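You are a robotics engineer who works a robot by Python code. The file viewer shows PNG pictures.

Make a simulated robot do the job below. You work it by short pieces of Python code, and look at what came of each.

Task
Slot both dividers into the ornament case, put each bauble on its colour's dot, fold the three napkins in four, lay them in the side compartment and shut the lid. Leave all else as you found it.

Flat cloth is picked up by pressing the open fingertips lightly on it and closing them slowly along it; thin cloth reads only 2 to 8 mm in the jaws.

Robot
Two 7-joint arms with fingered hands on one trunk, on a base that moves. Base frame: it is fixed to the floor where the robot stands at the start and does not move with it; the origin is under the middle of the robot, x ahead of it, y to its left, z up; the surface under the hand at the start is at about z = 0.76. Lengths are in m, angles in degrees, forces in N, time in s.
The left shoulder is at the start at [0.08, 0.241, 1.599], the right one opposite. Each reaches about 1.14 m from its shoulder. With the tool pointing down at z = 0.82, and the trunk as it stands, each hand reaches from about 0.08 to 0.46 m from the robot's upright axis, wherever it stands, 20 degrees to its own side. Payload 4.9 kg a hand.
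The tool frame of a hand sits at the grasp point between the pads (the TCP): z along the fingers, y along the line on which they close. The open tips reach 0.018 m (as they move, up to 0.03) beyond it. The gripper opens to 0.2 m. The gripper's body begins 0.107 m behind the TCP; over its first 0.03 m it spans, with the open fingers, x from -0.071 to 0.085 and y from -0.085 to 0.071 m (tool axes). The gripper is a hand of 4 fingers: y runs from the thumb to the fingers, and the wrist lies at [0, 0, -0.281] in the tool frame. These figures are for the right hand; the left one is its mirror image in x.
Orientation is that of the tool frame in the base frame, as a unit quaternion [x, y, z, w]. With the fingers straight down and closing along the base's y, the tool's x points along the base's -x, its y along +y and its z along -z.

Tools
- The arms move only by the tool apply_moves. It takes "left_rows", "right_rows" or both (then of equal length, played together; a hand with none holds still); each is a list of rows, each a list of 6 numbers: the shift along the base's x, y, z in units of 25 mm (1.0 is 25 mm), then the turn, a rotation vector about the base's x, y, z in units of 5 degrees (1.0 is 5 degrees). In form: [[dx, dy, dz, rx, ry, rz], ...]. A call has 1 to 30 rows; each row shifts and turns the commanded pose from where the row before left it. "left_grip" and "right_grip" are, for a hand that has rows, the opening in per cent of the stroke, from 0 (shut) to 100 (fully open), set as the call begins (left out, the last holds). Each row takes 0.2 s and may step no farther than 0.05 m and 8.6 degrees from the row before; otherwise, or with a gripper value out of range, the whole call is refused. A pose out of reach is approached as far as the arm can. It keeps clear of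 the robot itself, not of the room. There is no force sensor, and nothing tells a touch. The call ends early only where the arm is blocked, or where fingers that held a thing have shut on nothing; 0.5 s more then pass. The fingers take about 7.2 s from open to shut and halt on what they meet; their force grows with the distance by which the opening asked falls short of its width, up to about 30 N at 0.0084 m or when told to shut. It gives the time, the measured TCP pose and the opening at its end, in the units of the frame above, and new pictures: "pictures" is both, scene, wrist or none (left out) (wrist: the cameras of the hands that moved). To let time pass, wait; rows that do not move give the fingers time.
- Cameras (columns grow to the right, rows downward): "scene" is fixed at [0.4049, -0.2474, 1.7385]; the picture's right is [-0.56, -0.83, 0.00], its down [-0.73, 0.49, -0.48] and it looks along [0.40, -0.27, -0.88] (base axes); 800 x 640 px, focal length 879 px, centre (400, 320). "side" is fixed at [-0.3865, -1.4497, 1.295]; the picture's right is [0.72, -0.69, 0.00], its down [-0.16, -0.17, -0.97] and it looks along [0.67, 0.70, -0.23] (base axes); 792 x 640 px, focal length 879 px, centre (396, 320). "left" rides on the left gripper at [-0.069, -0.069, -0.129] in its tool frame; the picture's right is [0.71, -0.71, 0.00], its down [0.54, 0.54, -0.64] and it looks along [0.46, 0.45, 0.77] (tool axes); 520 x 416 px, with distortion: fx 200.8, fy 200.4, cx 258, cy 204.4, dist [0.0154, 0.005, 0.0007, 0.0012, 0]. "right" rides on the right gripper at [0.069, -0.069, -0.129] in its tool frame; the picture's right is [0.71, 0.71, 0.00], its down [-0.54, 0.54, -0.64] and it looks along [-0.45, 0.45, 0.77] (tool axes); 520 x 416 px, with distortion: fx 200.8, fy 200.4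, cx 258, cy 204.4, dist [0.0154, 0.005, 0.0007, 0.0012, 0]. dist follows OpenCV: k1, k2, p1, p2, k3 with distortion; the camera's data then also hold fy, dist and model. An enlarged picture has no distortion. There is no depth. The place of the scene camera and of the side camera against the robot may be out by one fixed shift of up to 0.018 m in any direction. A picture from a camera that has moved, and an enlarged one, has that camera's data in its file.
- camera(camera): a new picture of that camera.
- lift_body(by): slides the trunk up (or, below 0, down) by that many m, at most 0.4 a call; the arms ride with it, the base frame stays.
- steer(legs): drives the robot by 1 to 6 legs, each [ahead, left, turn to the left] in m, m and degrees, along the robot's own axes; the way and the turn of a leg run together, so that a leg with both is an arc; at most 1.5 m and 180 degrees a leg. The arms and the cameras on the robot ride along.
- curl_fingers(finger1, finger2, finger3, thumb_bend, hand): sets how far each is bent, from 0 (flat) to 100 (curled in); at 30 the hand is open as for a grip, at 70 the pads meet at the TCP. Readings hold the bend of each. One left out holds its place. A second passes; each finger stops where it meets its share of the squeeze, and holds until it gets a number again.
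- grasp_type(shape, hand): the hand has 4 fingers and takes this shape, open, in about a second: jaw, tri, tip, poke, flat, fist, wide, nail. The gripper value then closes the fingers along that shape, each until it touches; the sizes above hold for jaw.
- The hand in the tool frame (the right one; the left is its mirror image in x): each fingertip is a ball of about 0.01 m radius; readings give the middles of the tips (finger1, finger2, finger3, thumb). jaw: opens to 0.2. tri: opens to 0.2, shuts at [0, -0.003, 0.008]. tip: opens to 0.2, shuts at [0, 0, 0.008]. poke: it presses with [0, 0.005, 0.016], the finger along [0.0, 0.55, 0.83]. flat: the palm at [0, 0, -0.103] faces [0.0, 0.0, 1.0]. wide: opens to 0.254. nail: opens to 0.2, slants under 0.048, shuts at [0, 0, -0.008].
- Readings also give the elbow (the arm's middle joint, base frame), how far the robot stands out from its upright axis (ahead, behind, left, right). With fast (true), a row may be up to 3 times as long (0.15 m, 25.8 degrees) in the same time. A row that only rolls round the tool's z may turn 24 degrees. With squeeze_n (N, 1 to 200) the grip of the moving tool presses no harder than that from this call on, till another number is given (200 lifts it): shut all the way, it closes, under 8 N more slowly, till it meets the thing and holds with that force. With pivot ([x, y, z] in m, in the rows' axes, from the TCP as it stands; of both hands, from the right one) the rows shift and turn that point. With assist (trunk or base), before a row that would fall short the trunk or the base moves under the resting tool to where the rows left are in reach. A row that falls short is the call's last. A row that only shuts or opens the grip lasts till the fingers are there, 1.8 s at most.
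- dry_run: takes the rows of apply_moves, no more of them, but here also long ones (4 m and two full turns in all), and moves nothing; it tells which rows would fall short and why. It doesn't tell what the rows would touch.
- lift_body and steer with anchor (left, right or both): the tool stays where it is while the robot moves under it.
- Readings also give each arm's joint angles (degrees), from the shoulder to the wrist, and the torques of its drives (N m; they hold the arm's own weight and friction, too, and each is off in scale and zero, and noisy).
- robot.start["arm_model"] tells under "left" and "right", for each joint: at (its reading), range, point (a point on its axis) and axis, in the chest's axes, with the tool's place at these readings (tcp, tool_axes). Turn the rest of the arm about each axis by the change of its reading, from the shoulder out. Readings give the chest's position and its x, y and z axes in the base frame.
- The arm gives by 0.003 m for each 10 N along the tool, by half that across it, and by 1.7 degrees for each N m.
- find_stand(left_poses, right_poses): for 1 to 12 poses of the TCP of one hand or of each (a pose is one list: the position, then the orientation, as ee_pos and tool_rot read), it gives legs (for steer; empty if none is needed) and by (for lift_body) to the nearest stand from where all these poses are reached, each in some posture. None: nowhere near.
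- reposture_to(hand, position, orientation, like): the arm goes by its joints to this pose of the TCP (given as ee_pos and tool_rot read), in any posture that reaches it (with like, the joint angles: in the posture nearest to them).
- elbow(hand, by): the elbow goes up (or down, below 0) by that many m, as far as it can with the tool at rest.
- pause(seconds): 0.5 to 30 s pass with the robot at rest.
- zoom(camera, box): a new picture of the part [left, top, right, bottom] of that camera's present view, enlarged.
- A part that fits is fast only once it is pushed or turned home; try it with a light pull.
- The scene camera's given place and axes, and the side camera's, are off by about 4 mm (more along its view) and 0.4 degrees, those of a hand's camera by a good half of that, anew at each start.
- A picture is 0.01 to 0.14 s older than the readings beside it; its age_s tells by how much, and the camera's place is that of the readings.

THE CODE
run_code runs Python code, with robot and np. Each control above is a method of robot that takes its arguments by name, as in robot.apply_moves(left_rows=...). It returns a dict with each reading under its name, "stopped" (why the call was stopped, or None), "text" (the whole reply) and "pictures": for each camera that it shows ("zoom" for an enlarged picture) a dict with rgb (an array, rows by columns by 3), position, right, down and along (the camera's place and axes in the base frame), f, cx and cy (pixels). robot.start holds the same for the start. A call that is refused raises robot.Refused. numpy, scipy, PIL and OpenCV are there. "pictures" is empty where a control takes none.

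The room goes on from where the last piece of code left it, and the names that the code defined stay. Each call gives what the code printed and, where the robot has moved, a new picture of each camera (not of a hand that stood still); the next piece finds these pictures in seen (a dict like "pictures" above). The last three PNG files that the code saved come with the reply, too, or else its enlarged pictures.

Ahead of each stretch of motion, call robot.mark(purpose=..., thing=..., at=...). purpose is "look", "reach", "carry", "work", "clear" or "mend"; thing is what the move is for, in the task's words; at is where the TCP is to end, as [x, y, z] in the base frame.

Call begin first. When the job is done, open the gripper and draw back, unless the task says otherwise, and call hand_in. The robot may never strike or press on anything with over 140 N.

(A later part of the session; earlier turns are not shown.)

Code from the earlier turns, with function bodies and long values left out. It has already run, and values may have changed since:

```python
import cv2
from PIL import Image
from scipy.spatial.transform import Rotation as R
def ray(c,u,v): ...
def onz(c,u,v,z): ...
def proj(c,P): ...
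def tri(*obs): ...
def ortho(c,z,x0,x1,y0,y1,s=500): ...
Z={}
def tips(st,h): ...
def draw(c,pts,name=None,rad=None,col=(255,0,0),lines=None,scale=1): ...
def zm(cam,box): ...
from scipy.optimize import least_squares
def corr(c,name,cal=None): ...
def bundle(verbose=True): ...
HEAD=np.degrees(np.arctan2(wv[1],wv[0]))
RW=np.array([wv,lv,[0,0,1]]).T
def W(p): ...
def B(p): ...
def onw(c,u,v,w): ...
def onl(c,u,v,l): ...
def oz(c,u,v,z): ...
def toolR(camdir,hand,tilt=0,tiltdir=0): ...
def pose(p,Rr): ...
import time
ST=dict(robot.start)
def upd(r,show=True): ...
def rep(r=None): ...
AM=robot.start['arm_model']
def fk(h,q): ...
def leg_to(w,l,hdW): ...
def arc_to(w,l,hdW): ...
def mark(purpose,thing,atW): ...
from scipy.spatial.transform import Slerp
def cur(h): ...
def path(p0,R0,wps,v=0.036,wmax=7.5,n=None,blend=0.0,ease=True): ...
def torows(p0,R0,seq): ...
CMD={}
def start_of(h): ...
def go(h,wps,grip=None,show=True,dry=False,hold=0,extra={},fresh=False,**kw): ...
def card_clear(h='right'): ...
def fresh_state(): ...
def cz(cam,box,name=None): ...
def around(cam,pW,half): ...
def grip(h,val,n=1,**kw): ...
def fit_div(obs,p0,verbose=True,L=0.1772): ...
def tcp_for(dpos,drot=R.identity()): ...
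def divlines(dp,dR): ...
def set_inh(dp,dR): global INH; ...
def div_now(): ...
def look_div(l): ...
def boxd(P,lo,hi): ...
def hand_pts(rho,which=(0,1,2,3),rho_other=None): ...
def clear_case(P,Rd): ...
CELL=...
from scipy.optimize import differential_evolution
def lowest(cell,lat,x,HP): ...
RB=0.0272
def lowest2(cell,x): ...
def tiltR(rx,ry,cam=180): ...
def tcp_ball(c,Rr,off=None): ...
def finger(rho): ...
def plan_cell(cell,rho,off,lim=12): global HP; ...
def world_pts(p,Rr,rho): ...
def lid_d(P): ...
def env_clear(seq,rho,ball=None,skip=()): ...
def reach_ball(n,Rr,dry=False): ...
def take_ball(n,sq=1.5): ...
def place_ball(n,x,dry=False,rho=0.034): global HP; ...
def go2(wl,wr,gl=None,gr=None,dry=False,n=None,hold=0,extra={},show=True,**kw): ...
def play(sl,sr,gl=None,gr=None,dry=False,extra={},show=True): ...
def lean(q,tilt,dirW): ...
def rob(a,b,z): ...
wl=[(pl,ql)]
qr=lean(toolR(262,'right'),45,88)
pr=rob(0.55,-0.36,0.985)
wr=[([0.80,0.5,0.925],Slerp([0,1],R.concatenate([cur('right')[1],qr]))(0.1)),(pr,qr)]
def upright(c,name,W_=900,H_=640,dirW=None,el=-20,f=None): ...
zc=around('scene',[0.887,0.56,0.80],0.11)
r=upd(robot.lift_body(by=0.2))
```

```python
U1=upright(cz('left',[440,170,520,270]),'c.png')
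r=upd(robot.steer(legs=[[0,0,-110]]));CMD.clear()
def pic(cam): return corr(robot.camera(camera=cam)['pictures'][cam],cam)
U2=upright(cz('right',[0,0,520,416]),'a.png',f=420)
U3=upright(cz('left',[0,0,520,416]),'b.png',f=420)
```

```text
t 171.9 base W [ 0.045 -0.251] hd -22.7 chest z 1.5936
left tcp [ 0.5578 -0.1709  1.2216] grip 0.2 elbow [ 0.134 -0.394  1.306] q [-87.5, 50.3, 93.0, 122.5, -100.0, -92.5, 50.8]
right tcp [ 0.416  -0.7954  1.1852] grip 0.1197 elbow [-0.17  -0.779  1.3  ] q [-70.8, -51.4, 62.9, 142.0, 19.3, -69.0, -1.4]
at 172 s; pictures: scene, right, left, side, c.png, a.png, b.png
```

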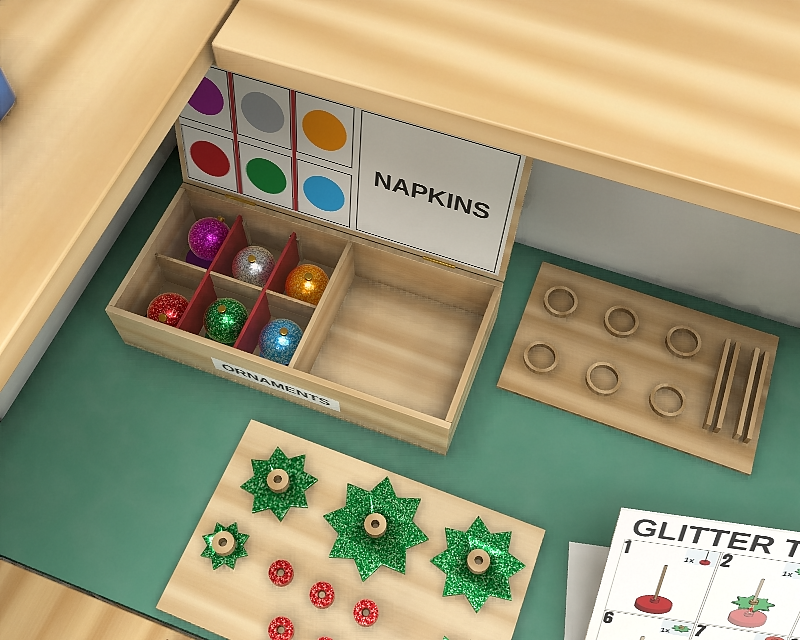

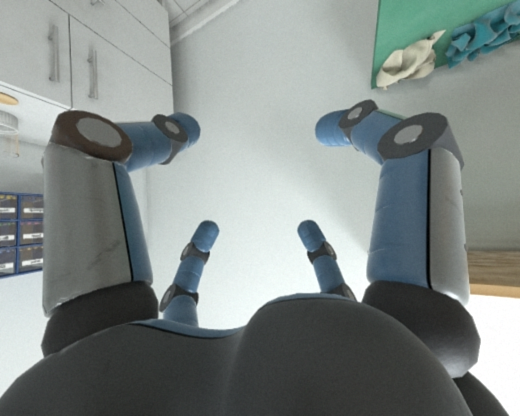

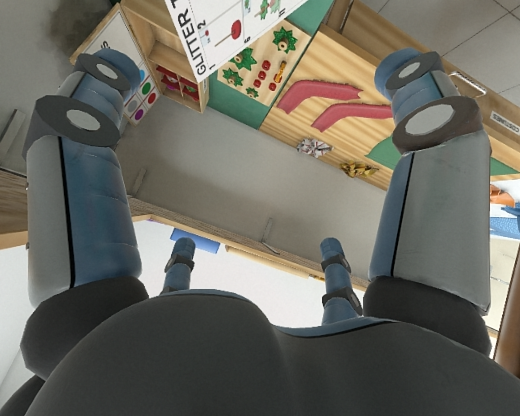

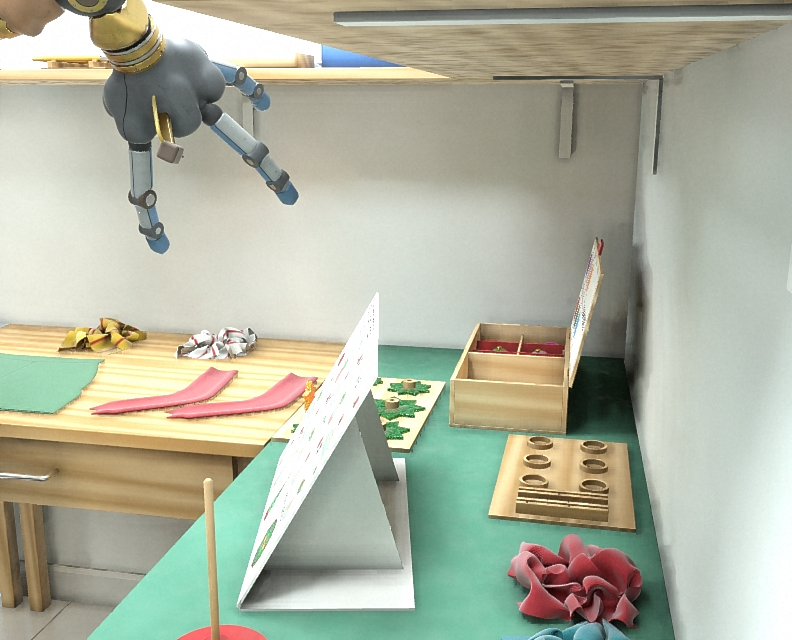

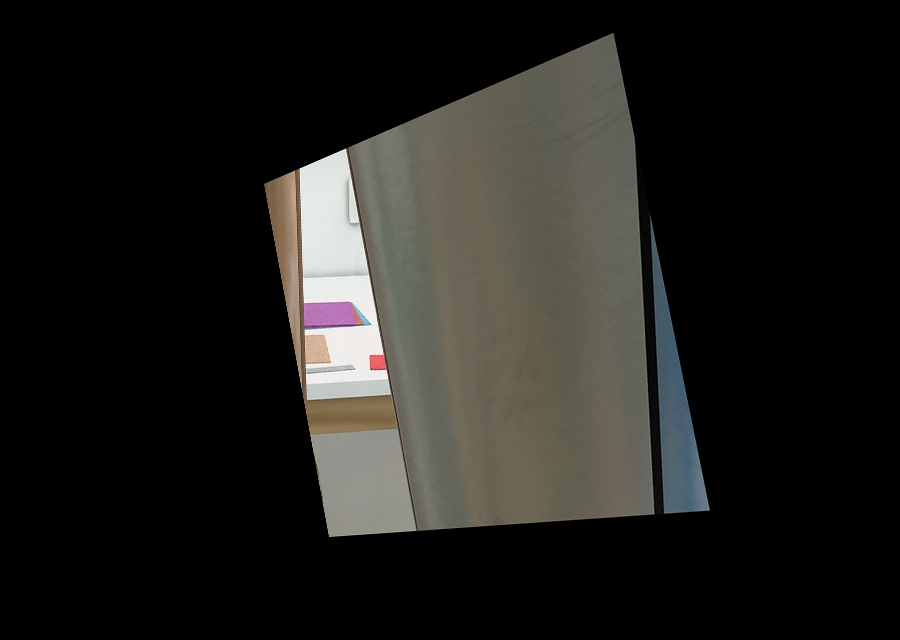

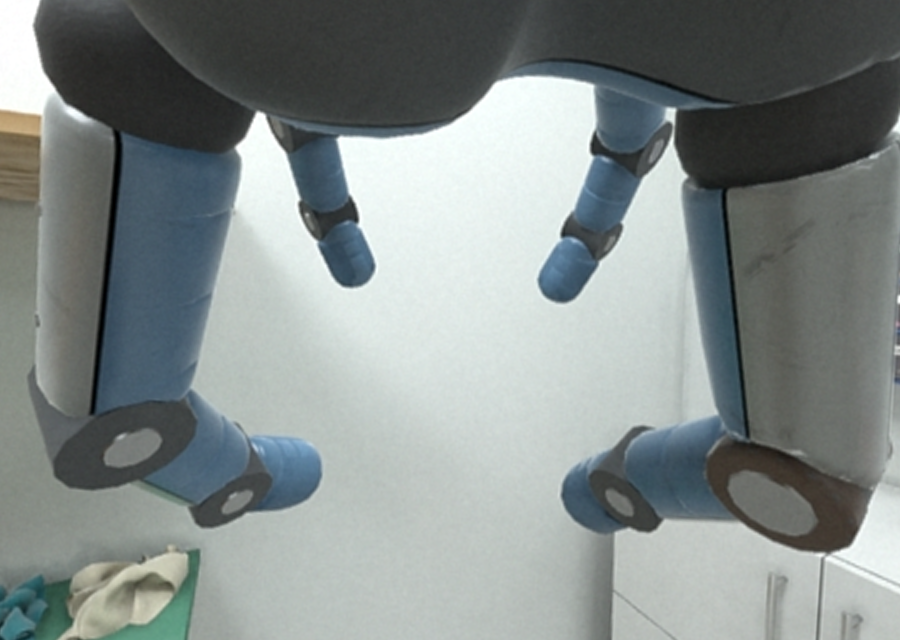

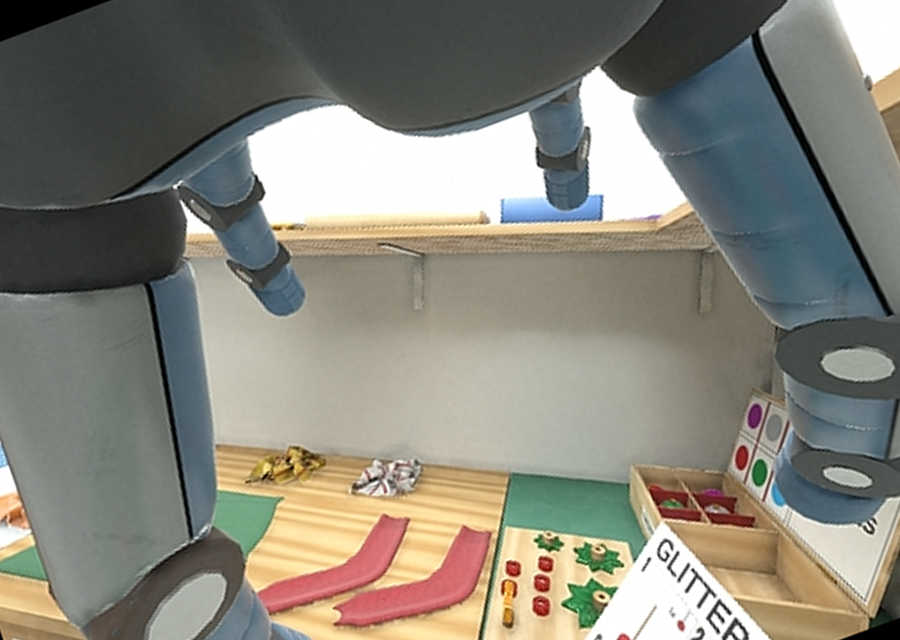

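```python
z=cz('right',[360,0,520,128]);U2=upright(z,'a.png')
print(W(z['position']))
rc=pic('right')
for n,p in dict(corner=(371,88),edge=(377,0),cream_l=(380,85),cream_r=(445,32),blue=(480,40)).items(): print(n,oz(rc,*p,0.761))
print(oz(rc,170,45,0),oz(rc,171,10,0))
z=cz('right',[0,0,180,290]);U3=upright(z,'b.png',f=420)
```

```text
[ 0.2721 -0.7223  1.2067]
corner [ 1.0854 -0.6456  0.761 ]
edge [ 0.754  -0.6498  0.761 ]
cream_l [ 1.0853 -0.6184  0.761 ]
cream_r [ 0.9402 -0.4913  0.761 ]
blue [ 1.0303 -0.397   0.761 ]
[ 1.1598 -1.7292  0.    ] [ 1.0185 -1.5458  0.    ]
at 172 s; pictures: a.png, b.png
```

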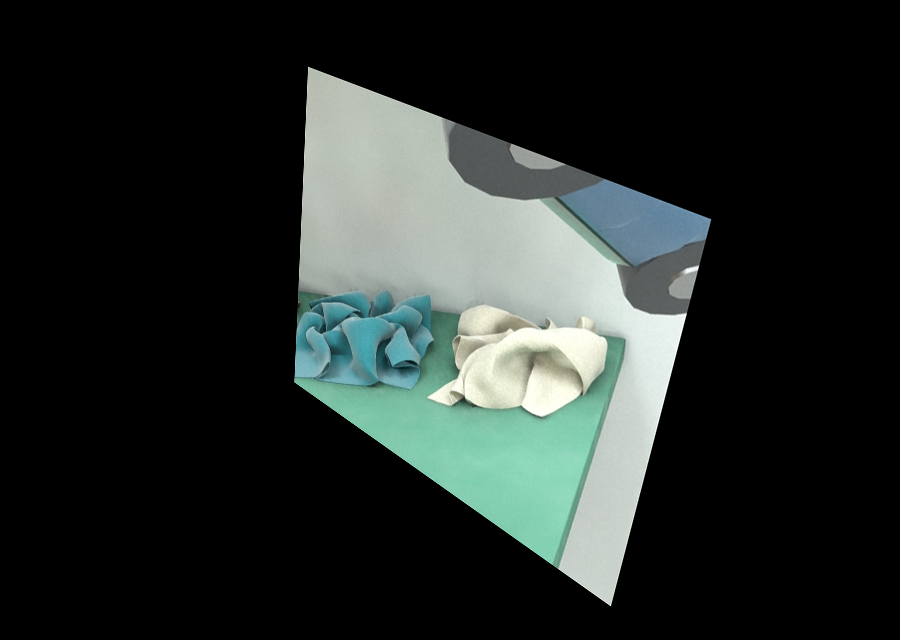

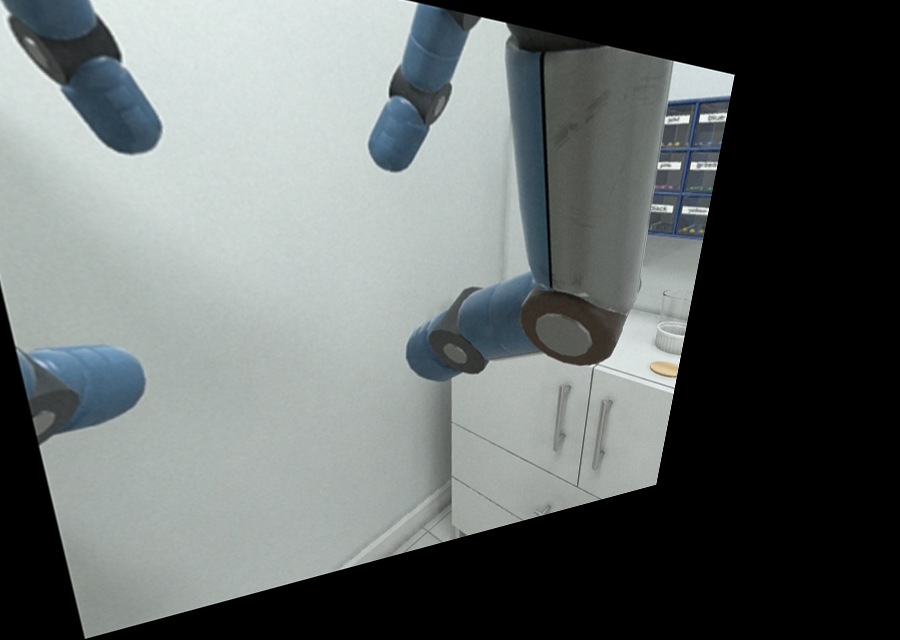

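```python
mark('look','napkins',[-0.3,-0.85,1.185])
r=upd(robot.steer(legs=[[0,0,-62]]));CMD.clear()
U2=upright(cz('right',[100,0,420,256]),'a.png')
U3=upright(cz('left',[100,0,420,256]),'b.png')
```

```text
t 174.8 base W [ 0.049 -0.254] hd -84.3 chest z 1.5936
left tcp [ 0.358  -0.6614  1.222 ] grip 0.2 elbow [-0.038 -0.395  1.306] q [-87.4, 50.3, 93.0, 122.5, -100.0, -92.5, 50.8]
right tcp [-0.2588 -0.8336  1.1854] grip 0.1197 elbow [-0.522 -0.311  1.3  ] q [-70.8, -51.4, 62.9, 142.0, 19.4, -68.9, -1.4]
at 175 s; pictures: scene, right, left, side, a.png, b.png
```

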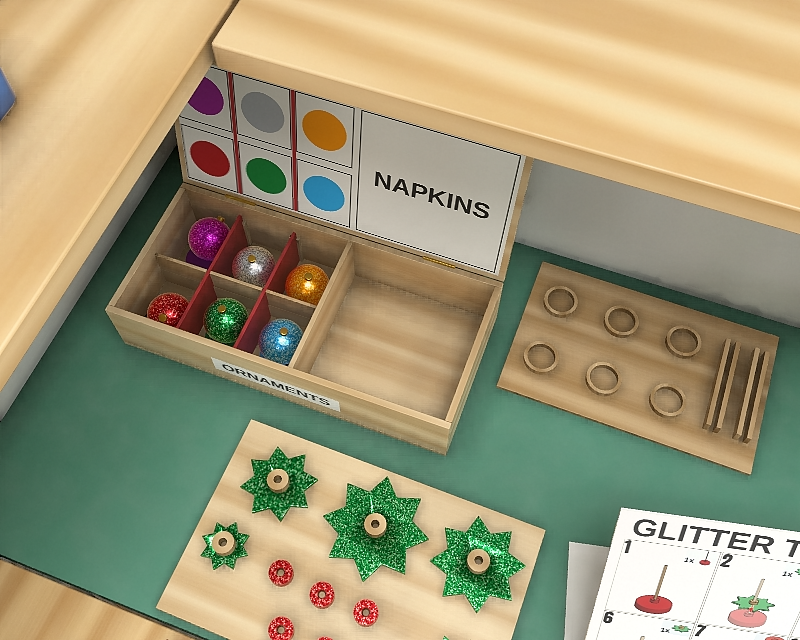

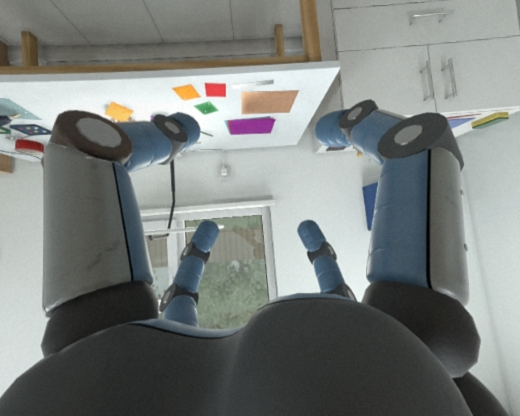

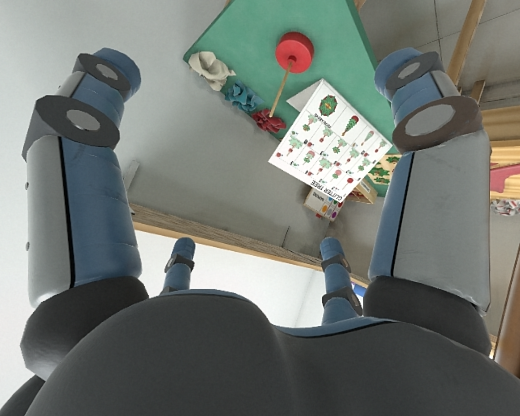

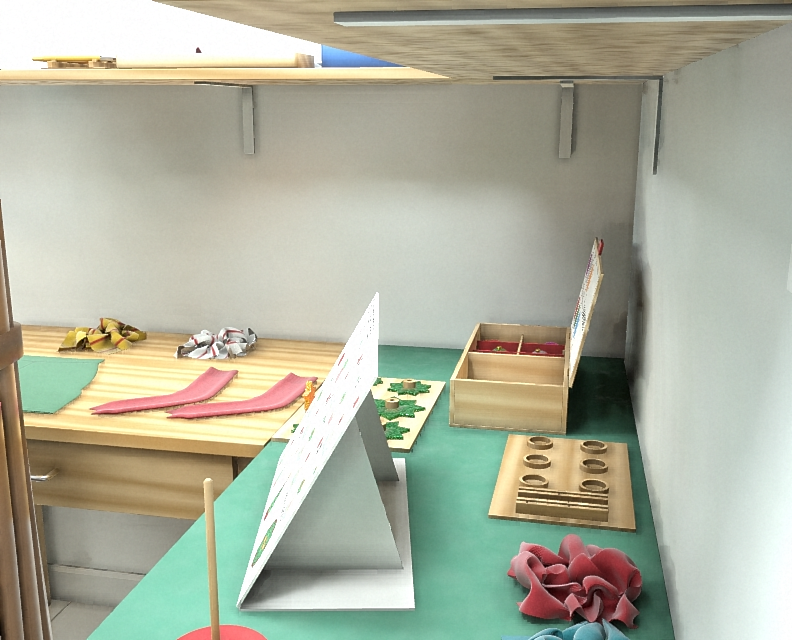

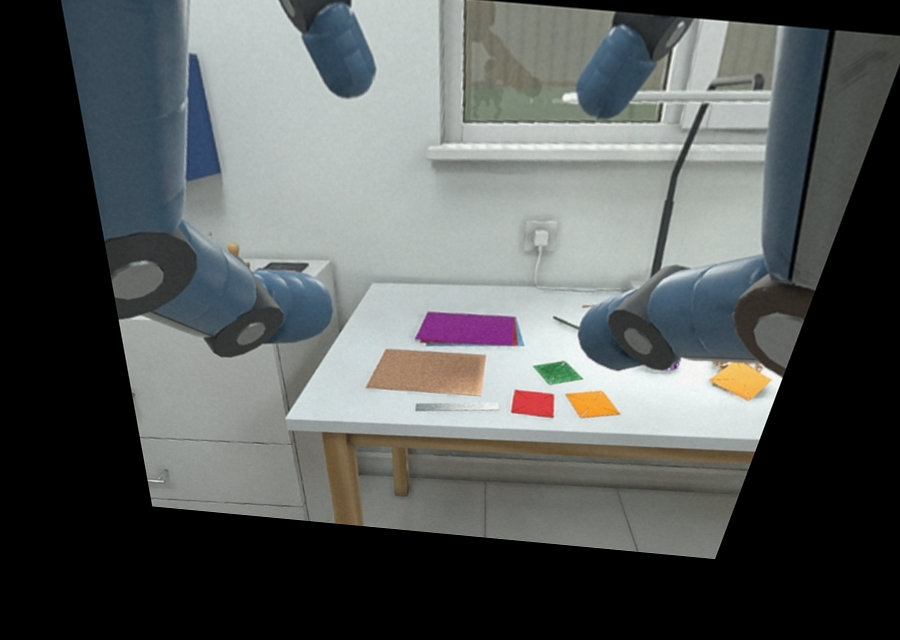

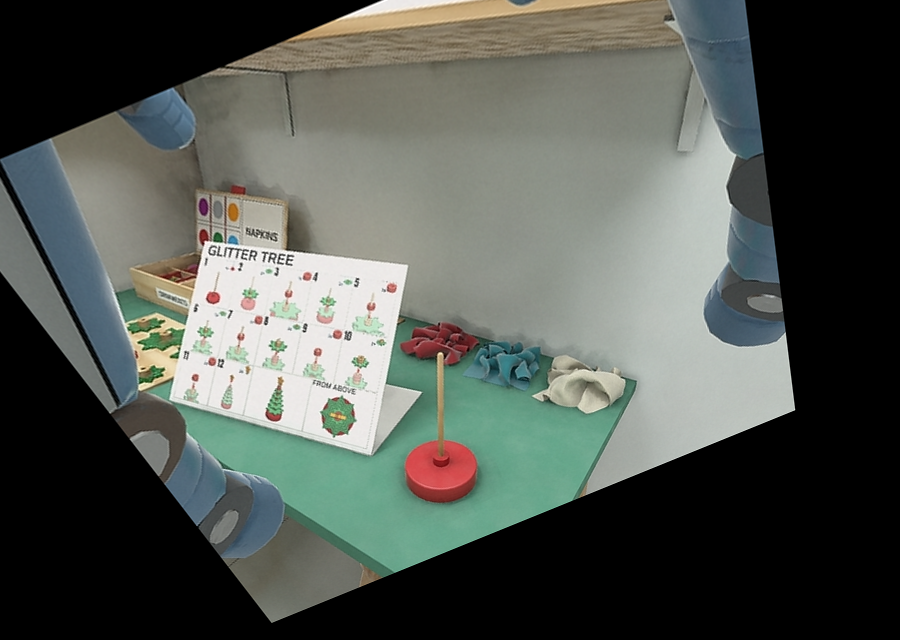

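```python
U1=upright(cz('right',[435,90,520,158]),'a.png')
Z['n1']=cz('left',[180,40,300,140]);U2=upright(Z['n1'],'b.png')
lc=pic('left');print(W(lc['position']))
def orthoW(c,z,w0,w1,l0,l1,s=1000,grid=0.1):
    ws=np.arange(w1,w0,-1/s);ls=np.arange(l1,l0,-1/s)
    X,Y=np.meshgrid(ws,ls,indexing='ij');P=B(np.stack([X,Y,np.full_like(X,z)],-1).reshape(-1,3))
    uv=proj(c,P).reshape(len(ws),len(ls),2).astype(np.float32)
    im=cv2.remap(c['rgb'],uv[...,0],uv[...,1],cv2.INTER_CUBIC);im[(((P-c['position'])@c['along'])<0.02).reshape(X.shape)]=0
    if grid:
        for w in np.arange(np.ceil(w0/grid)*grid,w1,grid):
            y=int((w1-w)*s);cv2.line(im,(0,y),(12,y),(255,255,0),1);cv2.putText(im,'%.2f'%w,(13,y+4),0,0.4,(255,255,0),1)
            for l in np.arange(np.ceil(l0/grid)*grid,l1,grid): cv2.circle(im,(int((l1-l)*s),y),1,(255,255,0),-1)
        for l in np.arange(np.ceil(l0/grid)*grid,l1,grid):
            x=int((l1-l)*s);cv2.line(im,(x,0),(x,10),(255,255,0),1);cv2.putText(im,'%.2f'%l,(x-16,22),0,0.4,(255,255,0),1)
    return im
Image.fromarray(orthoW(cz('left',[170,0,410,192]),0.761,0.45,1.15,-0.7,0.2,1000)).save('c.png')
```

```text
[ 0.2324 -0.7632  1.2438]
at 175 s; pictures: a.png, b.png, c.png
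```

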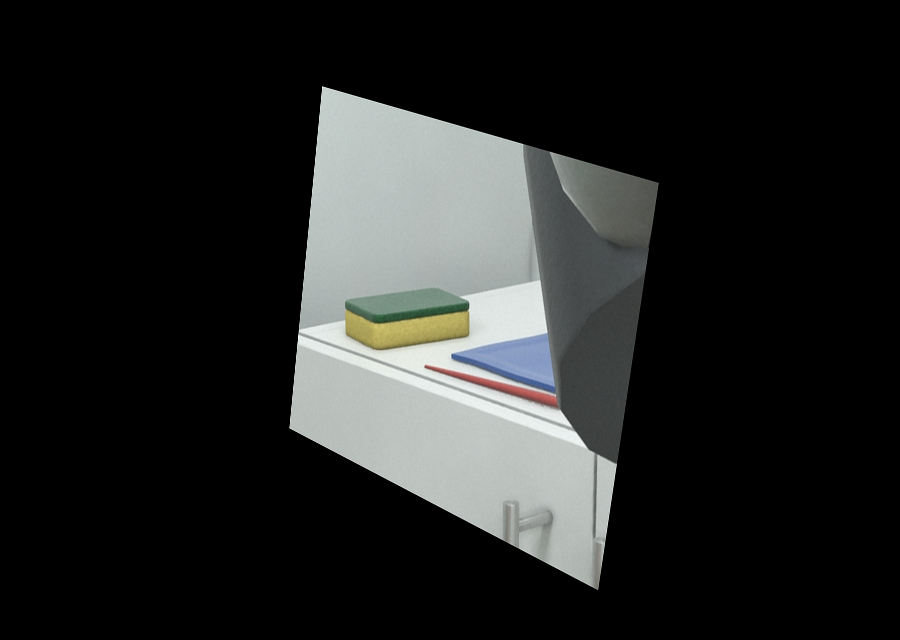

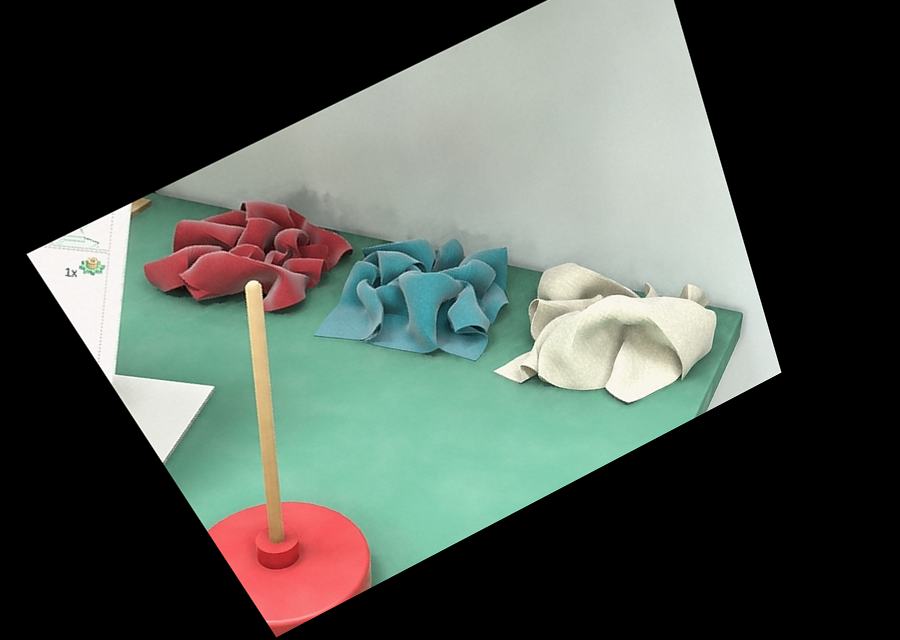

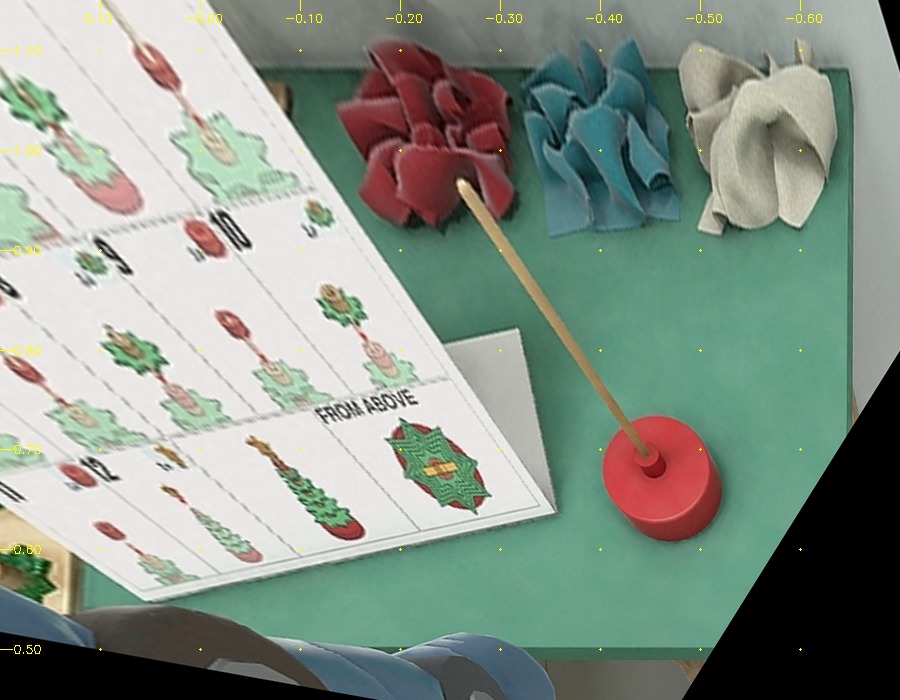

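```python
def chestT(w,l,hd,z):
    a=np.radians(hd);Rc=np.array([[np.cos(a),-np.sin(a),0],[np.sin(a),np.cos(a),0],[0,0,1]])
    return np.array([w,l,z])+Rc@[0.004,-0.004,0],Rc
def ik(h,stand,pW,Rr,q0,iters=150,cen=0.1):
    c,Rc=chestT(*stand);pt=Rc.T@(np.array(pW)-c);Rt=Rc.T@RW.T@Rr.as_matrix()
    rg=np.array(AM[h]['range'],float);mid=rg.mean(1);half=(rg[:,1]-rg[:,0])/2
    def res(q):
        _,t,Rm=fk(h,q)
        return np.r_[(t-pt)*100,R.from_matrix(Rm@Rt.T).as_rotvec()*30,cen*(q-mid)/half]
    s=least_squares(res,np.clip(q0,rg[:,0]+1,rg[:,1]-1),bounds=(rg[:,0],rg[:,1]),max_nfev=iters)
    P,t,_=fk(h,s.x);return s.x,np.linalg.norm(res(s.x)[:6]),c+P@Rc.T
S2=(0.33,-0.85,55,1.42)
for h,p,cam in [('right',[0.95,-0.55,0.78],200),('right',[0.95,-0.55,0.78],270),('right',[0.98,-0.25,0.78],230),('right',[0.87,-0.55,0.77],270),('right',[0.87,-0.75,0.97],270),('left',[0.57,-0.55,0.77],180),('left',[0.57,-0.55,0.77],230),('left',[0.66,-0.47,0.94],200),('left',[0.558,-0.25,0.94],200),('left',[0.57,-0.75,0.97],200)]:
    sols=[]
    for q0 in ([40,50,-70,90,-50,-80,0],[40,50,70,90,50,-80,0],[40,50,-70,90,130,80,0],[40,50,-70,90,50,-80,0],[-70,-50,90,90,50,-90,0]):
        q,e,P=ik(h,S2,p,toolR(cam,h),np.array(q0,float))
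        if e<0.05 and not any(np.abs(q-s).max()<5 for s in sols): sols.append(q);print(h,p,cam,q.round(0),'elbow',P[3].round(2))
    print()
```

```text
right [0.95, -0.55, 0.78] 200 [   5.   10.    6.   95.   -1. -106.  -21.] elbow [ 0.65 -0.83  0.99]
right [0.95, -0.55, 0.78] 200 [  61.   67. -116.   95.   63.  -68.   35.] elbow [ 0.98 -0.93  1.23]
right [0.95, -0.55, 0.78] 200 [  26.   11.  -18.   95.    4. -106.  -17.] elbow [ 0.67 -0.85  0.99]

right [0.95, -0.55, 0.78] 270 [   8.   10.    2.   95.   -0. -106.  -91.] elbow [ 0.66 -0.84  0.99]
right [0.95, -0.55, 0.78] 270 [-34.  77. 126.  95. 109.  57.  29.] elbow [ 0.61 -0.49  1.3 ]
right [0.95, -0.55, 0.78] 270 [-48.  45.  97.  95. 136.  89.  50.] elbow [ 0.54 -0.61  1.1 ]
right [0.95, -0.55, 0.78] 270 [  67.   53. -105.   95.   52.  -81.  -44.] elbow [ 0.93 -0.95  1.15]


right [0.87, -0.55, 0.77] 270 [   3.    3.    1.  102.    0. -106.  -84.] elbow [ 0.62 -0.87  0.98]
right [0.87, -0.55, 0.77] 270 [-41.  80. 133. 102. 113.  53.  27.] elbow [ 0.56 -0.49  1.31]
right [0.87, -0.55, 0.77] 270 [-53.  64. 119. 102. 123.  71.  38.] elbow [ 0.49 -0.54  1.21]
right [0.87, -0.55, 0.77] 270 [  60.   64. -119.  102.   57.  -71.  -25.] elbow [ 0.97 -0.92  1.21]
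right [0.87, -0.55, 0.77] 270 [-104.  -26.   86.  102.   27. -100.  -57.] elbow [ 0.77 -0.95  1.02]

right [0.87, -0.75, 0.97] 270 [  84.   93. -121.  138.   68.  -68.  -22.] elbow [ 0.98 -1.11  1.42]
right [0.87, -0.75, 0.97] 270 [-34.  94. 122. 138. -68. -67. 172.] elbow [ 0.61 -0.48  1.43]
right [0.87, -0.75, 0.97] 270 [ -76.  -45.   77.  138.   50. -115.  -50.] elbow [ 0.81 -1.13  1.1 ]

left [0.57, -0.55, 0.77] 180 [  26.   59. -122.  113.   48.  -77.    1.] elbow [ 0.27 -0.29  1.17]
left [0.57, -0.55, 0.77] 180 [ 62. -45. -63. 113. 141.  89.  74.] elbow [ 0.35 -0.9   1.09]
left [0.57, -0.55, 0.77] 180 [ -16.   -6.  -23.  113.   -3. -107.  -62.] elbow [ 0.18 -0.67  0.97]

left [0.57, -0.55, 0.77] 230 [  30.   52. -119.  113.   44.  -83.   45.] elbow [ 0.24 -0.31  1.13]
left [0.57, -0.55, 0.77] 230 [ -14.   -7.  -25.  113.   -3. -107.  -12.] elbow [ 0.18 -0.67  0.97]
left [0.57, -0.55, 0.77] 230 [ 67. -52. -61. 112. 136.  83. 117.] elbow [ 0.39 -0.92  1.13]

left [0.66, -0.47, 0.94] 200 [  22.   38.  -77.  112.   42. -115.   -7.] elbow [ 0.28 -0.38  1.07]
left [0.66, -0.47, 0.94] 200 [-87.  84. 112. 112. 104.  72.  72.] elbow [ 0.57 -0.85  1.36]
left [0.66, -0.47, 0.94] 200 [ -92.   38.   77.  112.  -42. -115.  -83.] elbow [ 0.43 -0.78  1.07]

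left [0.558, -0.25, 0.94] 200 [  42.   38.  -70.  106.   39. -115.  -37.] elbow [ 0.18 -0.36  1.08]
left [0.558, -0.25, 0.94] 200 [-58.  86. 113. 106. 101.  70.  49.] elbow [ 0.62 -0.63  1.37]
left [0.558, -0.25, 0.94] 200 [ -59.   38.   70.  106.  -39. -115. -105.] elbow [ 0.46 -0.63  1.08]

left [0.57, -0.75, 0.97] 200 [  39.  -45.  -86.  130.  -51. -115.  -62.] elbow [ 0.24 -0.95  1.1 ]
left [0.57, -0.75, 0.97] 200 [-106.  117.  141.  130.  100.   35.   84.] elbow [ 0.46 -0.95  1.59]
left [0.57, -0.75, 0.97] 200 [ 43. -66. -76. 130. 117.  96. 105.] elbow [ 0.27 -1.04  1.23]
left [0.57, -0.75, 0.97] 200 [  -1.   56.  -99.  130.   58. -105.   49.] elbow [ 0.43 -0.37  1.17]
at 175 s; pictures: none, as the robot has not moved
```

```python
def standnow():
    x,y,hd=ST['robot x, y, heading'];p=W([x,y,0]);return (p[0],p[1],hd-HEAD,ST['chest position'][2])
hdW=standnow()[2]
tg={'right':(rob(0.46,-0.25,1.15),toolR(hdW+180,'right')),'left':(rob(0.42,0.22,1.22),toolR(hdW+150,'left'))}
LK={}
for h in tg:
    q,e,P=ik(h,standnow(),*tg[h],np.array([50,55,-110,110,55,-80,0.]),cen=0.001);LK[h]=q;print(h,q.round(0),e,P[3])
mark('reach','napkin',[0.9,-0.6,0.98])
for h in('right','left'):
    try:
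        r=upd(robot.reposture_to(hand=h,position=[float(v) for v in B(tg[h][0])],orientation=[float(v) for v in tg[h][1].as_quat()],like=[float(v) for v in LK[h]]))
    except robot.Refused as ex: print('refused',ex)
CMD.clear()
```

```text
right [  68.   75. -109.  134.   66.  -87.   24.] 1.0572931122381029e-06 [-0.5414 -0.5942  1.4696]
left [  65.   77. -101.  143.   73.  -94.    4.] 5.721586209345121e-07 [ 0.6929 -0.4909  1.4807]
refused it found no way there; nothing moved
refused it found no way there; nothing moved
at 175 s; pictures: scene, side
```

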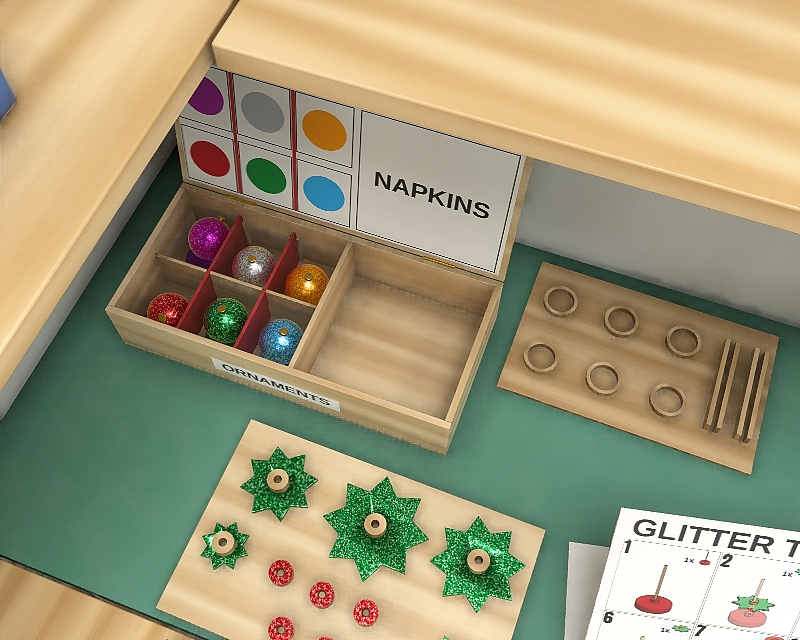

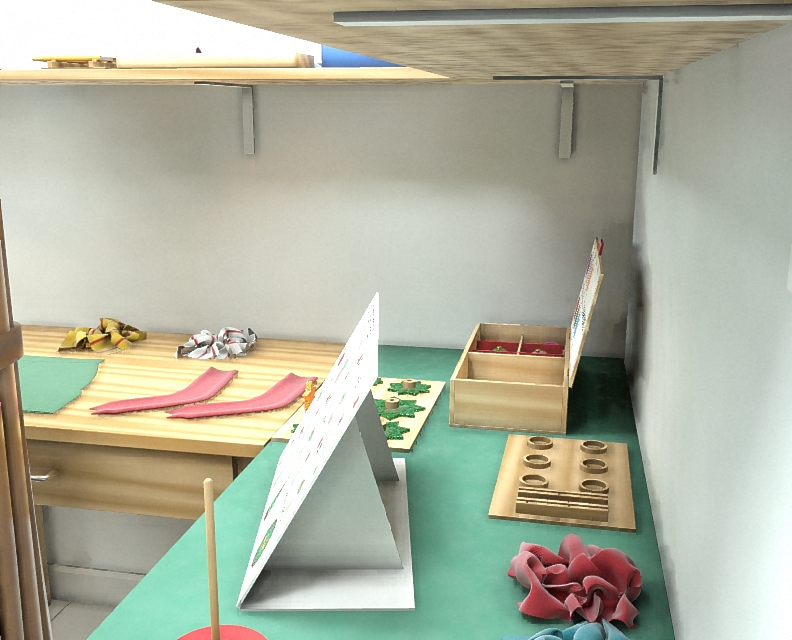

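```python
def jpath(h,q1,stand=None,q0=None):
    stand=stand or standnow();c,Rc=chestT(*stand);q0=np.array(ST[h+'_joint angles']) if q0 is None else q0
    T=[];E=[]
    for s in np.linspace(0,1,21):
        P,t,_=fk(h,q0*(1-s)+q1*s);T.append(c+Rc@t);E.append(c+Rc@P[3])
    T=np.array(T);a,b=T[0],T[-1];u=np.clip(((T-a)@(b-a))/((b-a)@(b-a)),0,1)
    return np.linalg.norm(T-(a+u[:,None]*(b-a)),axis=1).max(),min(a[2],b[2])-T[:,2].min(),T,np.array(E)
for h in tg:
    d,s,T,E=jpath(h,LK[h]);print(h,d,s)
def ik_sw(h,stand,pW,Rr,q0,j2):
    c,Rc=chestT(*stand);pt=Rc.T@(np.array(pW)-c);Rt=Rc.T@RW.T@Rr.as_matrix();rg=np.array(AM[h]['range'],float)
    def res(q):
        _,t,Rm=fk(h,q);return np.r_[(t-pt)*100,R.from_matrix(Rm@Rt.T).as_rotvec()*30,(q[1]-j2)*0.02]
    s=least_squares(res,np.clip(q0,rg[:,0]+1,rg[:,1]-1),bounds=(rg[:,0],rg[:,1]),max_nfev=80)
    return s.x,np.linalg.norm(res(s.x)[:6])
for h,sg,cam in(('right',-1,180),('left',1,150)):
  for a,b,z in[(0.5,0.25,1.0),(0.55,0.3,1.0),(0.6,0.3,1.05),(0.5,0.3,0.95),(0.55,0.2,1.1),(0.65,0.3,1.1)]:
    for j2 in(30,45):
        q,e=ik_sw(h,standnow(),rob(a,sg*b,z),toolR(hdW+cam,h),np.array([50,j2,-100,110,40,-90,0.]),j2)
        d,s,T,E=jpath(h,q);print(h,(a,b,z),q.round(0),'err %.2f dev %.3f sink %.3f'%(e,d,s),'elbow',E[-1].round(2))
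```

```text
right 0.5291336393366559 0.03774655040376951
left 0.7423310526845728 0.0
right (0.5, 0.25, 1.0) [  84.   30. -105.  116.   30. -106.  -13.] err 0.00 dev 0.320 sink 0.000 elbow [-0.38 -0.44  1.2 ]
right (0.5, 0.25, 1.0) [  76.   45. -110.  116.   42.  -96.    1.] err 0.00 dev 0.428 sink 0.000 elbow [-0.46 -0.5   1.27]
right (0.55, 0.3, 1.0) [  77.   30.  -92.  109.   31. -105.  -21.] err 0.00 dev 0.320 sink 0.000 elbow [-0.38 -0.47  1.21]
right (0.55, 0.3, 1.0) [  74.   45. -102.  109.   44.  -95.   -8.] err 0.00 dev 0.426 sink 0.000 elbow [-0.46 -0.51  1.27]
right (0.6, 0.3, 1.05) [  63.   30.  -74.  106.   31. -111.  -23.] err 0.00 dev 0.286 sink 0.049 elbow [-0.36 -0.52  1.21]
right (0.6, 0.3, 1.05) [  66.   45.  -90.  106.   46. -101.  -10.] err 0.00 dev 0.389 sink 0.018 elbow [-0.44 -0.55  1.28]
right (0.5, 0.3, 0.95) [  91.   30. -108.  110.   29.  -99.  -20.] err 0.00 dev 0.351 sink 0.000 elbow [-0.39 -0.41  1.2 ]
right (0.5, 0.3, 0.95) [  82.   45. -113.  110.   41.  -89.   -6.] err 0.00 dev 0.450 sink 0.000 elbow [-0.47 -0.47  1.27]
right (0.55, 0.2, 1.1) [  59.   36.  -85.  117.   40. -115.   -2.] err 0.01 dev 0.267 sink 0.063 elbow [-0.37 -0.55  1.23]
right (0.55, 0.2, 1.1) [  60.   45.  -91.  117.   48. -108.    6.] err 0.00 dev 0.329 sink 0.047 elbow [-0.41 -0.58  1.28]
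right (0.65, 0.3, 1.1) [  50.   34.  -61.  101.   33. -115.  -23.] err 0.01 dev 0.298 sink 0.101 elbow [-0.34 -0.58  1.24]
right (0.65, 0.3, 1.1) [  57.   45.  -77.  101.   46. -107.  -13.] err 0.00 dev 0.356 sink 0.078 elbow [-0.41 -0.59  1.29]
left (0.5, 0.25, 1.0) [  83.   30. -104.  117.   30. -106.  -43.] err 0.00 dev 0.477 sink 0.000 elbow [ 0.51 -0.35  1.2 ]
left (0.5, 0.25, 1.0) [  76.   45. -110.  117.   42.  -96.  -29.] err 0.00 dev 0.573 sink 0.000 elbow [ 0.59 -0.39  1.27]
left (0.55, 0.3, 1.0) [  77.   30.  -92.  109.   31. -106.  -51.] err 0.00 dev 0.469 sink 0.000 elbow [ 0.51 -0.38  1.2 ]
left (0.55, 0.3, 1.0) [  74.   45. -102.  109.   44.  -96.  -38.] err 0.00 dev 0.567 sink 0.000 elbow [ 0.6  -0.4   1.27]
left (0.6, 0.3, 1.05) [  62.   30.  -74.  106.   31. -112.  -53.] err 0.00 dev 0.432 sink 0.000 elbow [ 0.5  -0.43  1.21]
left (0.6, 0.3, 1.05) [  66.   45.  -90.  106.   46. -102.  -40.] err 0.00 dev 0.551 sink 0.000 elbow [ 0.58 -0.45  1.28]
left (0.5, 0.3, 0.95) [  91.   30. -108.  111.   29.  -99.  -50.] err 0.00 dev 0.492 sink 0.000 elbow [ 0.51 -0.32  1.2 ]
left (0.5, 0.3, 0.95) [  82.   45. -113.  111.   41.  -90.  -36.] err 0.00 dev 0.583 sink 0.000 elbow [ 0.6  -0.36  1.26]
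left (0.55, 0.2, 1.1) [  59.   36.  -85.  118.   40. -115.  -31.] err 0.01 dev 0.480 sink 0.000 elbow [ 0.52 -0.46  1.23]
left (0.55, 0.2, 1.1) [  60.   45.  -91.  118.   48. -109.  -24.] err 0.00 dev 0.547 sink 0.000 elbow [ 0.57 -0.48  1.28]
left (0.65, 0.3, 1.1) [  50.   35.  -62.  101.   34. -115.  -53.] err 0.01 dev 0.389 sink 0.000 elbow [ 0.5  -0.49  1.24]
left (0.65, 0.3, 1.1) [  56.   45.  -76.  101.   46. -108.  -43.] err 0.00 dev 0.494 sink 0.000 elbow [ 0.56 -0.5   1.28]
at 175 s; pictures: none, as the robot has not moved
```

```python
def search(h,q0,sg,j1min=35,j2min=25):
    c,Rc=chestT(*standnow());rg=np.array(AM[h]['range'],float)
    def cost(q):
        d,s,T,E=jpath(h,q,q0=q0);P,t,Rm=fk(h,q)
        tilt=np.degrees(np.arccos(np.clip(-Rm[2,2],-1,1)))
        return 100*max(d-0.17,0)+100*max(s-0.03,0)+100*max(0.93-T[:,2].min(),0)+tilt/30+3*np.linalg.norm(t-[0.5,sg*0.25,-0.6])+0.003*abs(q[6]-q0[6])
    s=differential_evolution(cost,[(j1min,90),(j2min,70),(-140,0),(40,140),(-30,90),(-112,-20),(-90,90)],popsize=8,maxiter=35,seed=0,polish=False)
    d,sk,T,E=jpath(h,s.x,q0=q0);P,t,Rm=fk(h,s.x);print(h,s.x.round(0),'dev %.3f sink %.3f'%(d,sk),'tcp robot',t.round(3),'z',T[-1,2].round(3),'tool z',Rm[:,2].round(2),'elbow',P[3].round(2));return s.x
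t0=time.time()
qa=search('right',np.array(ST['right_joint angles']),-1);print(time.time()-t0)
qb=search('left',np.array(ST['left_joint angles']),1,j1min=15)
```

```text
right [  38.   26.  -78.   98.   53. -100.   16.] dev 0.173 sink 0.010 tcp robot [ 0.489  0.035 -0.595] z 0.998 tool z [-0.29  0.33 -0.9 ] elbow [ 0.26 -0.33 -0.4 ]
9.250054359436035
left [  16.   27.   -2.   91.    2. -112.   44.] dev 0.169 sink 0.000 tcp robot [ 0.71   0.4   -0.505] z 1.089 tool z [ 0.11  0.01 -0.99] elbow [ 0.31  0.31 -0.38]
at 175 s; pictures: none, as the robot has not moved
```

```python
def repost(h,q):
    P,t,Rm=fk(h,q);A=np.array(ST['chest axes'],float).T
    pos=np.array(ST['chest position'])+A@t;Rr=R.from_matrix(A@Rm)
    try:
        r=upd(robot.reposture_to(hand=h,position=[float(v) for v in pos],orientation=[float(v) for v in Rr.as_quat()],like=[float(v) for v in q]));CMD.clear();return True
    except robot.Refused as ex: print('refused',ex);return False
if repost('left',qb): repost('right',qa)
```

```text
t 182.0 base W [ 0.049 -0.254] hd -84.2 chest z 1.5937
left tcp [ 0.5124 -0.9177  1.0891] grip 0.2 elbow [ 0.377 -0.524  1.211] q [15.1, 26.1, -1.1, 92.2, 1.4, -112.1, 43.3]
right tcp [-0.2575 -0.8342  1.1854] grip 0.1197 elbow [-0.523 -0.309  1.301] q [-70.4, -51.6, 62.8, 142.0, 19.5, -68.6, -1.4]
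t 189.6 base W [ 0.049 -0.254] hd -84.2 chest z 1.5934
left tcp [ 0.5138 -0.9175  1.0886] grip 0.2 elbow [ 0.377 -0.524  1.21 ] q [15.1, 26.0, -1.1, 92.5, 1.5, -112.3, 43.3]
right tcp [ 0.1305 -0.7351  0.9965] grip 0.1197 elbow [-0.252 -0.536  1.189] q [38.0, 24.0, -76.1, 99.1, 50.2, -101.3, 14.9]
at 190 s; pictures: scene, right, left, side
```

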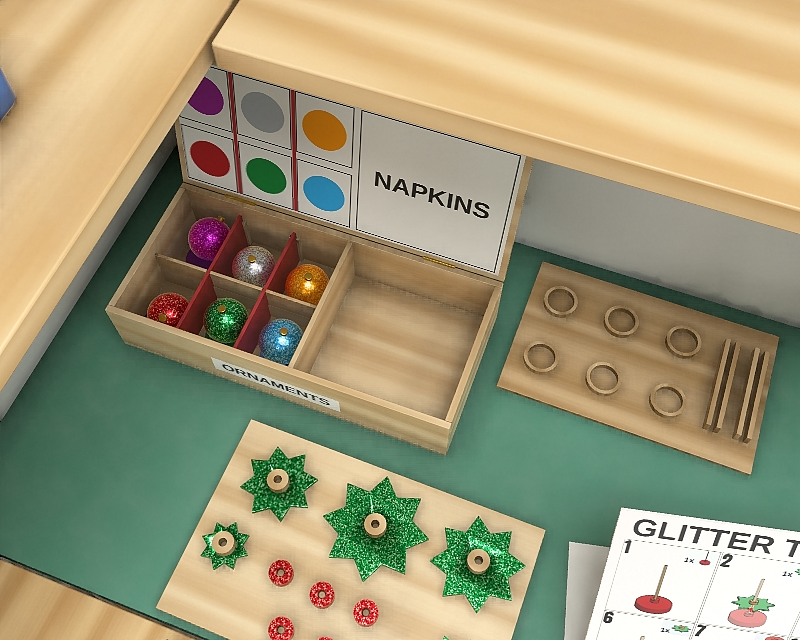

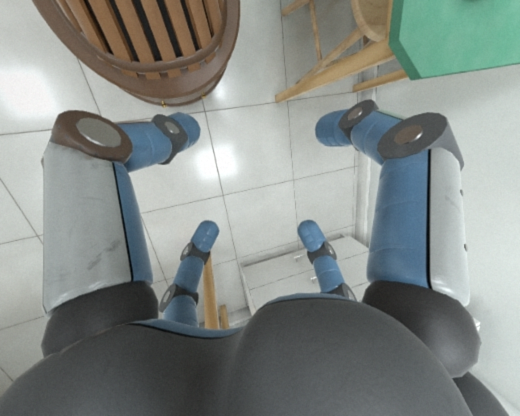

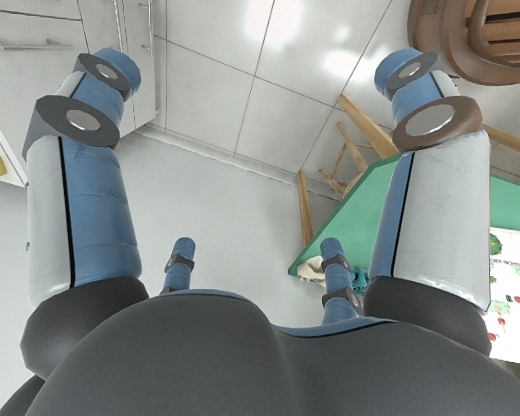

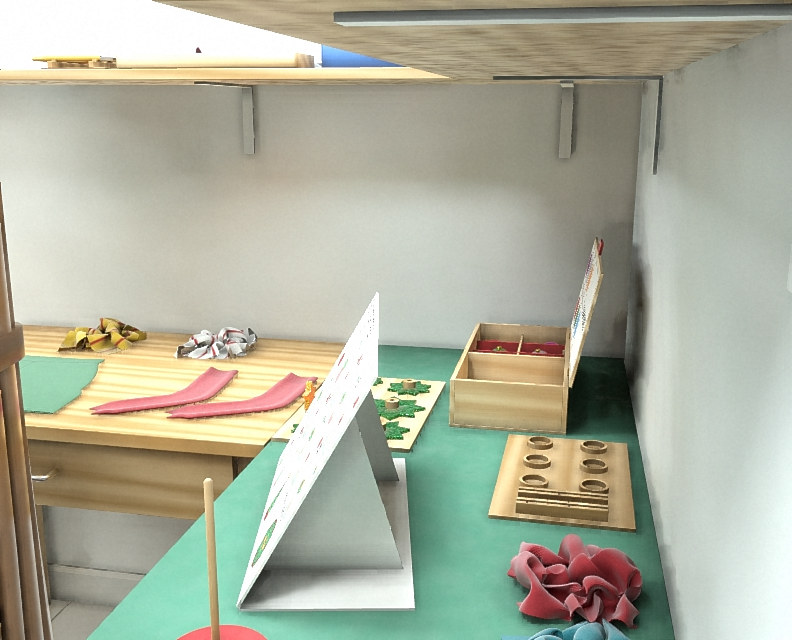

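```python
rc=pic('right');lc=pic('left')
print('leg foot',oz(rc,277,99,0),oz(lc,340,96,0),'back leg',oz(lc,301,172,0),'stool feet',oz(rc,281,14,0),oz(lc,338,124,0),oz(lc,320,170,0))
print('corner',oz(rc,422,77,.761),oz(rc,399,40,.761),oz(lc,370,164,.761))
a=orthoW(rc,0.0,-0.4,1.2,-1.6,0.1,400);b=orthoW(lc,0.0,-0.4,1.2,-1.6,0.1,400)
Image.fromarray(np.hstack([a,b])).save('a.png')
a=orthoW(rc,0.2,-0.4,0.6,-0.9,0.1,600);b=orthoW(lc,0.2,-0.4,0.6,-0.9,0.1,600)
Image.fromarray(np.hstack([a,b])).save('b.png')
U1=upright(cz('left',[0,100,100,220]),'c.png')
```

```text
leg foot [ 0.5491 -0.5665  0.    ] [ 0.5481 -0.5773  0.    ] back leg [ 1.0305 -0.569   0.    ] stool feet [ 0.608  -0.2113  0.    ] [ 0.675  -0.5104  0.    ] [ 0.9724 -0.4599  0.    ]
corner [ 0.5772 -0.6397  0.761 ] [ 0.5074 -0.5719  0.761 ] [ 0.5701 -0.6569  0.761 ]
at 190 s; pictures: a.png, b.png, c.png
```

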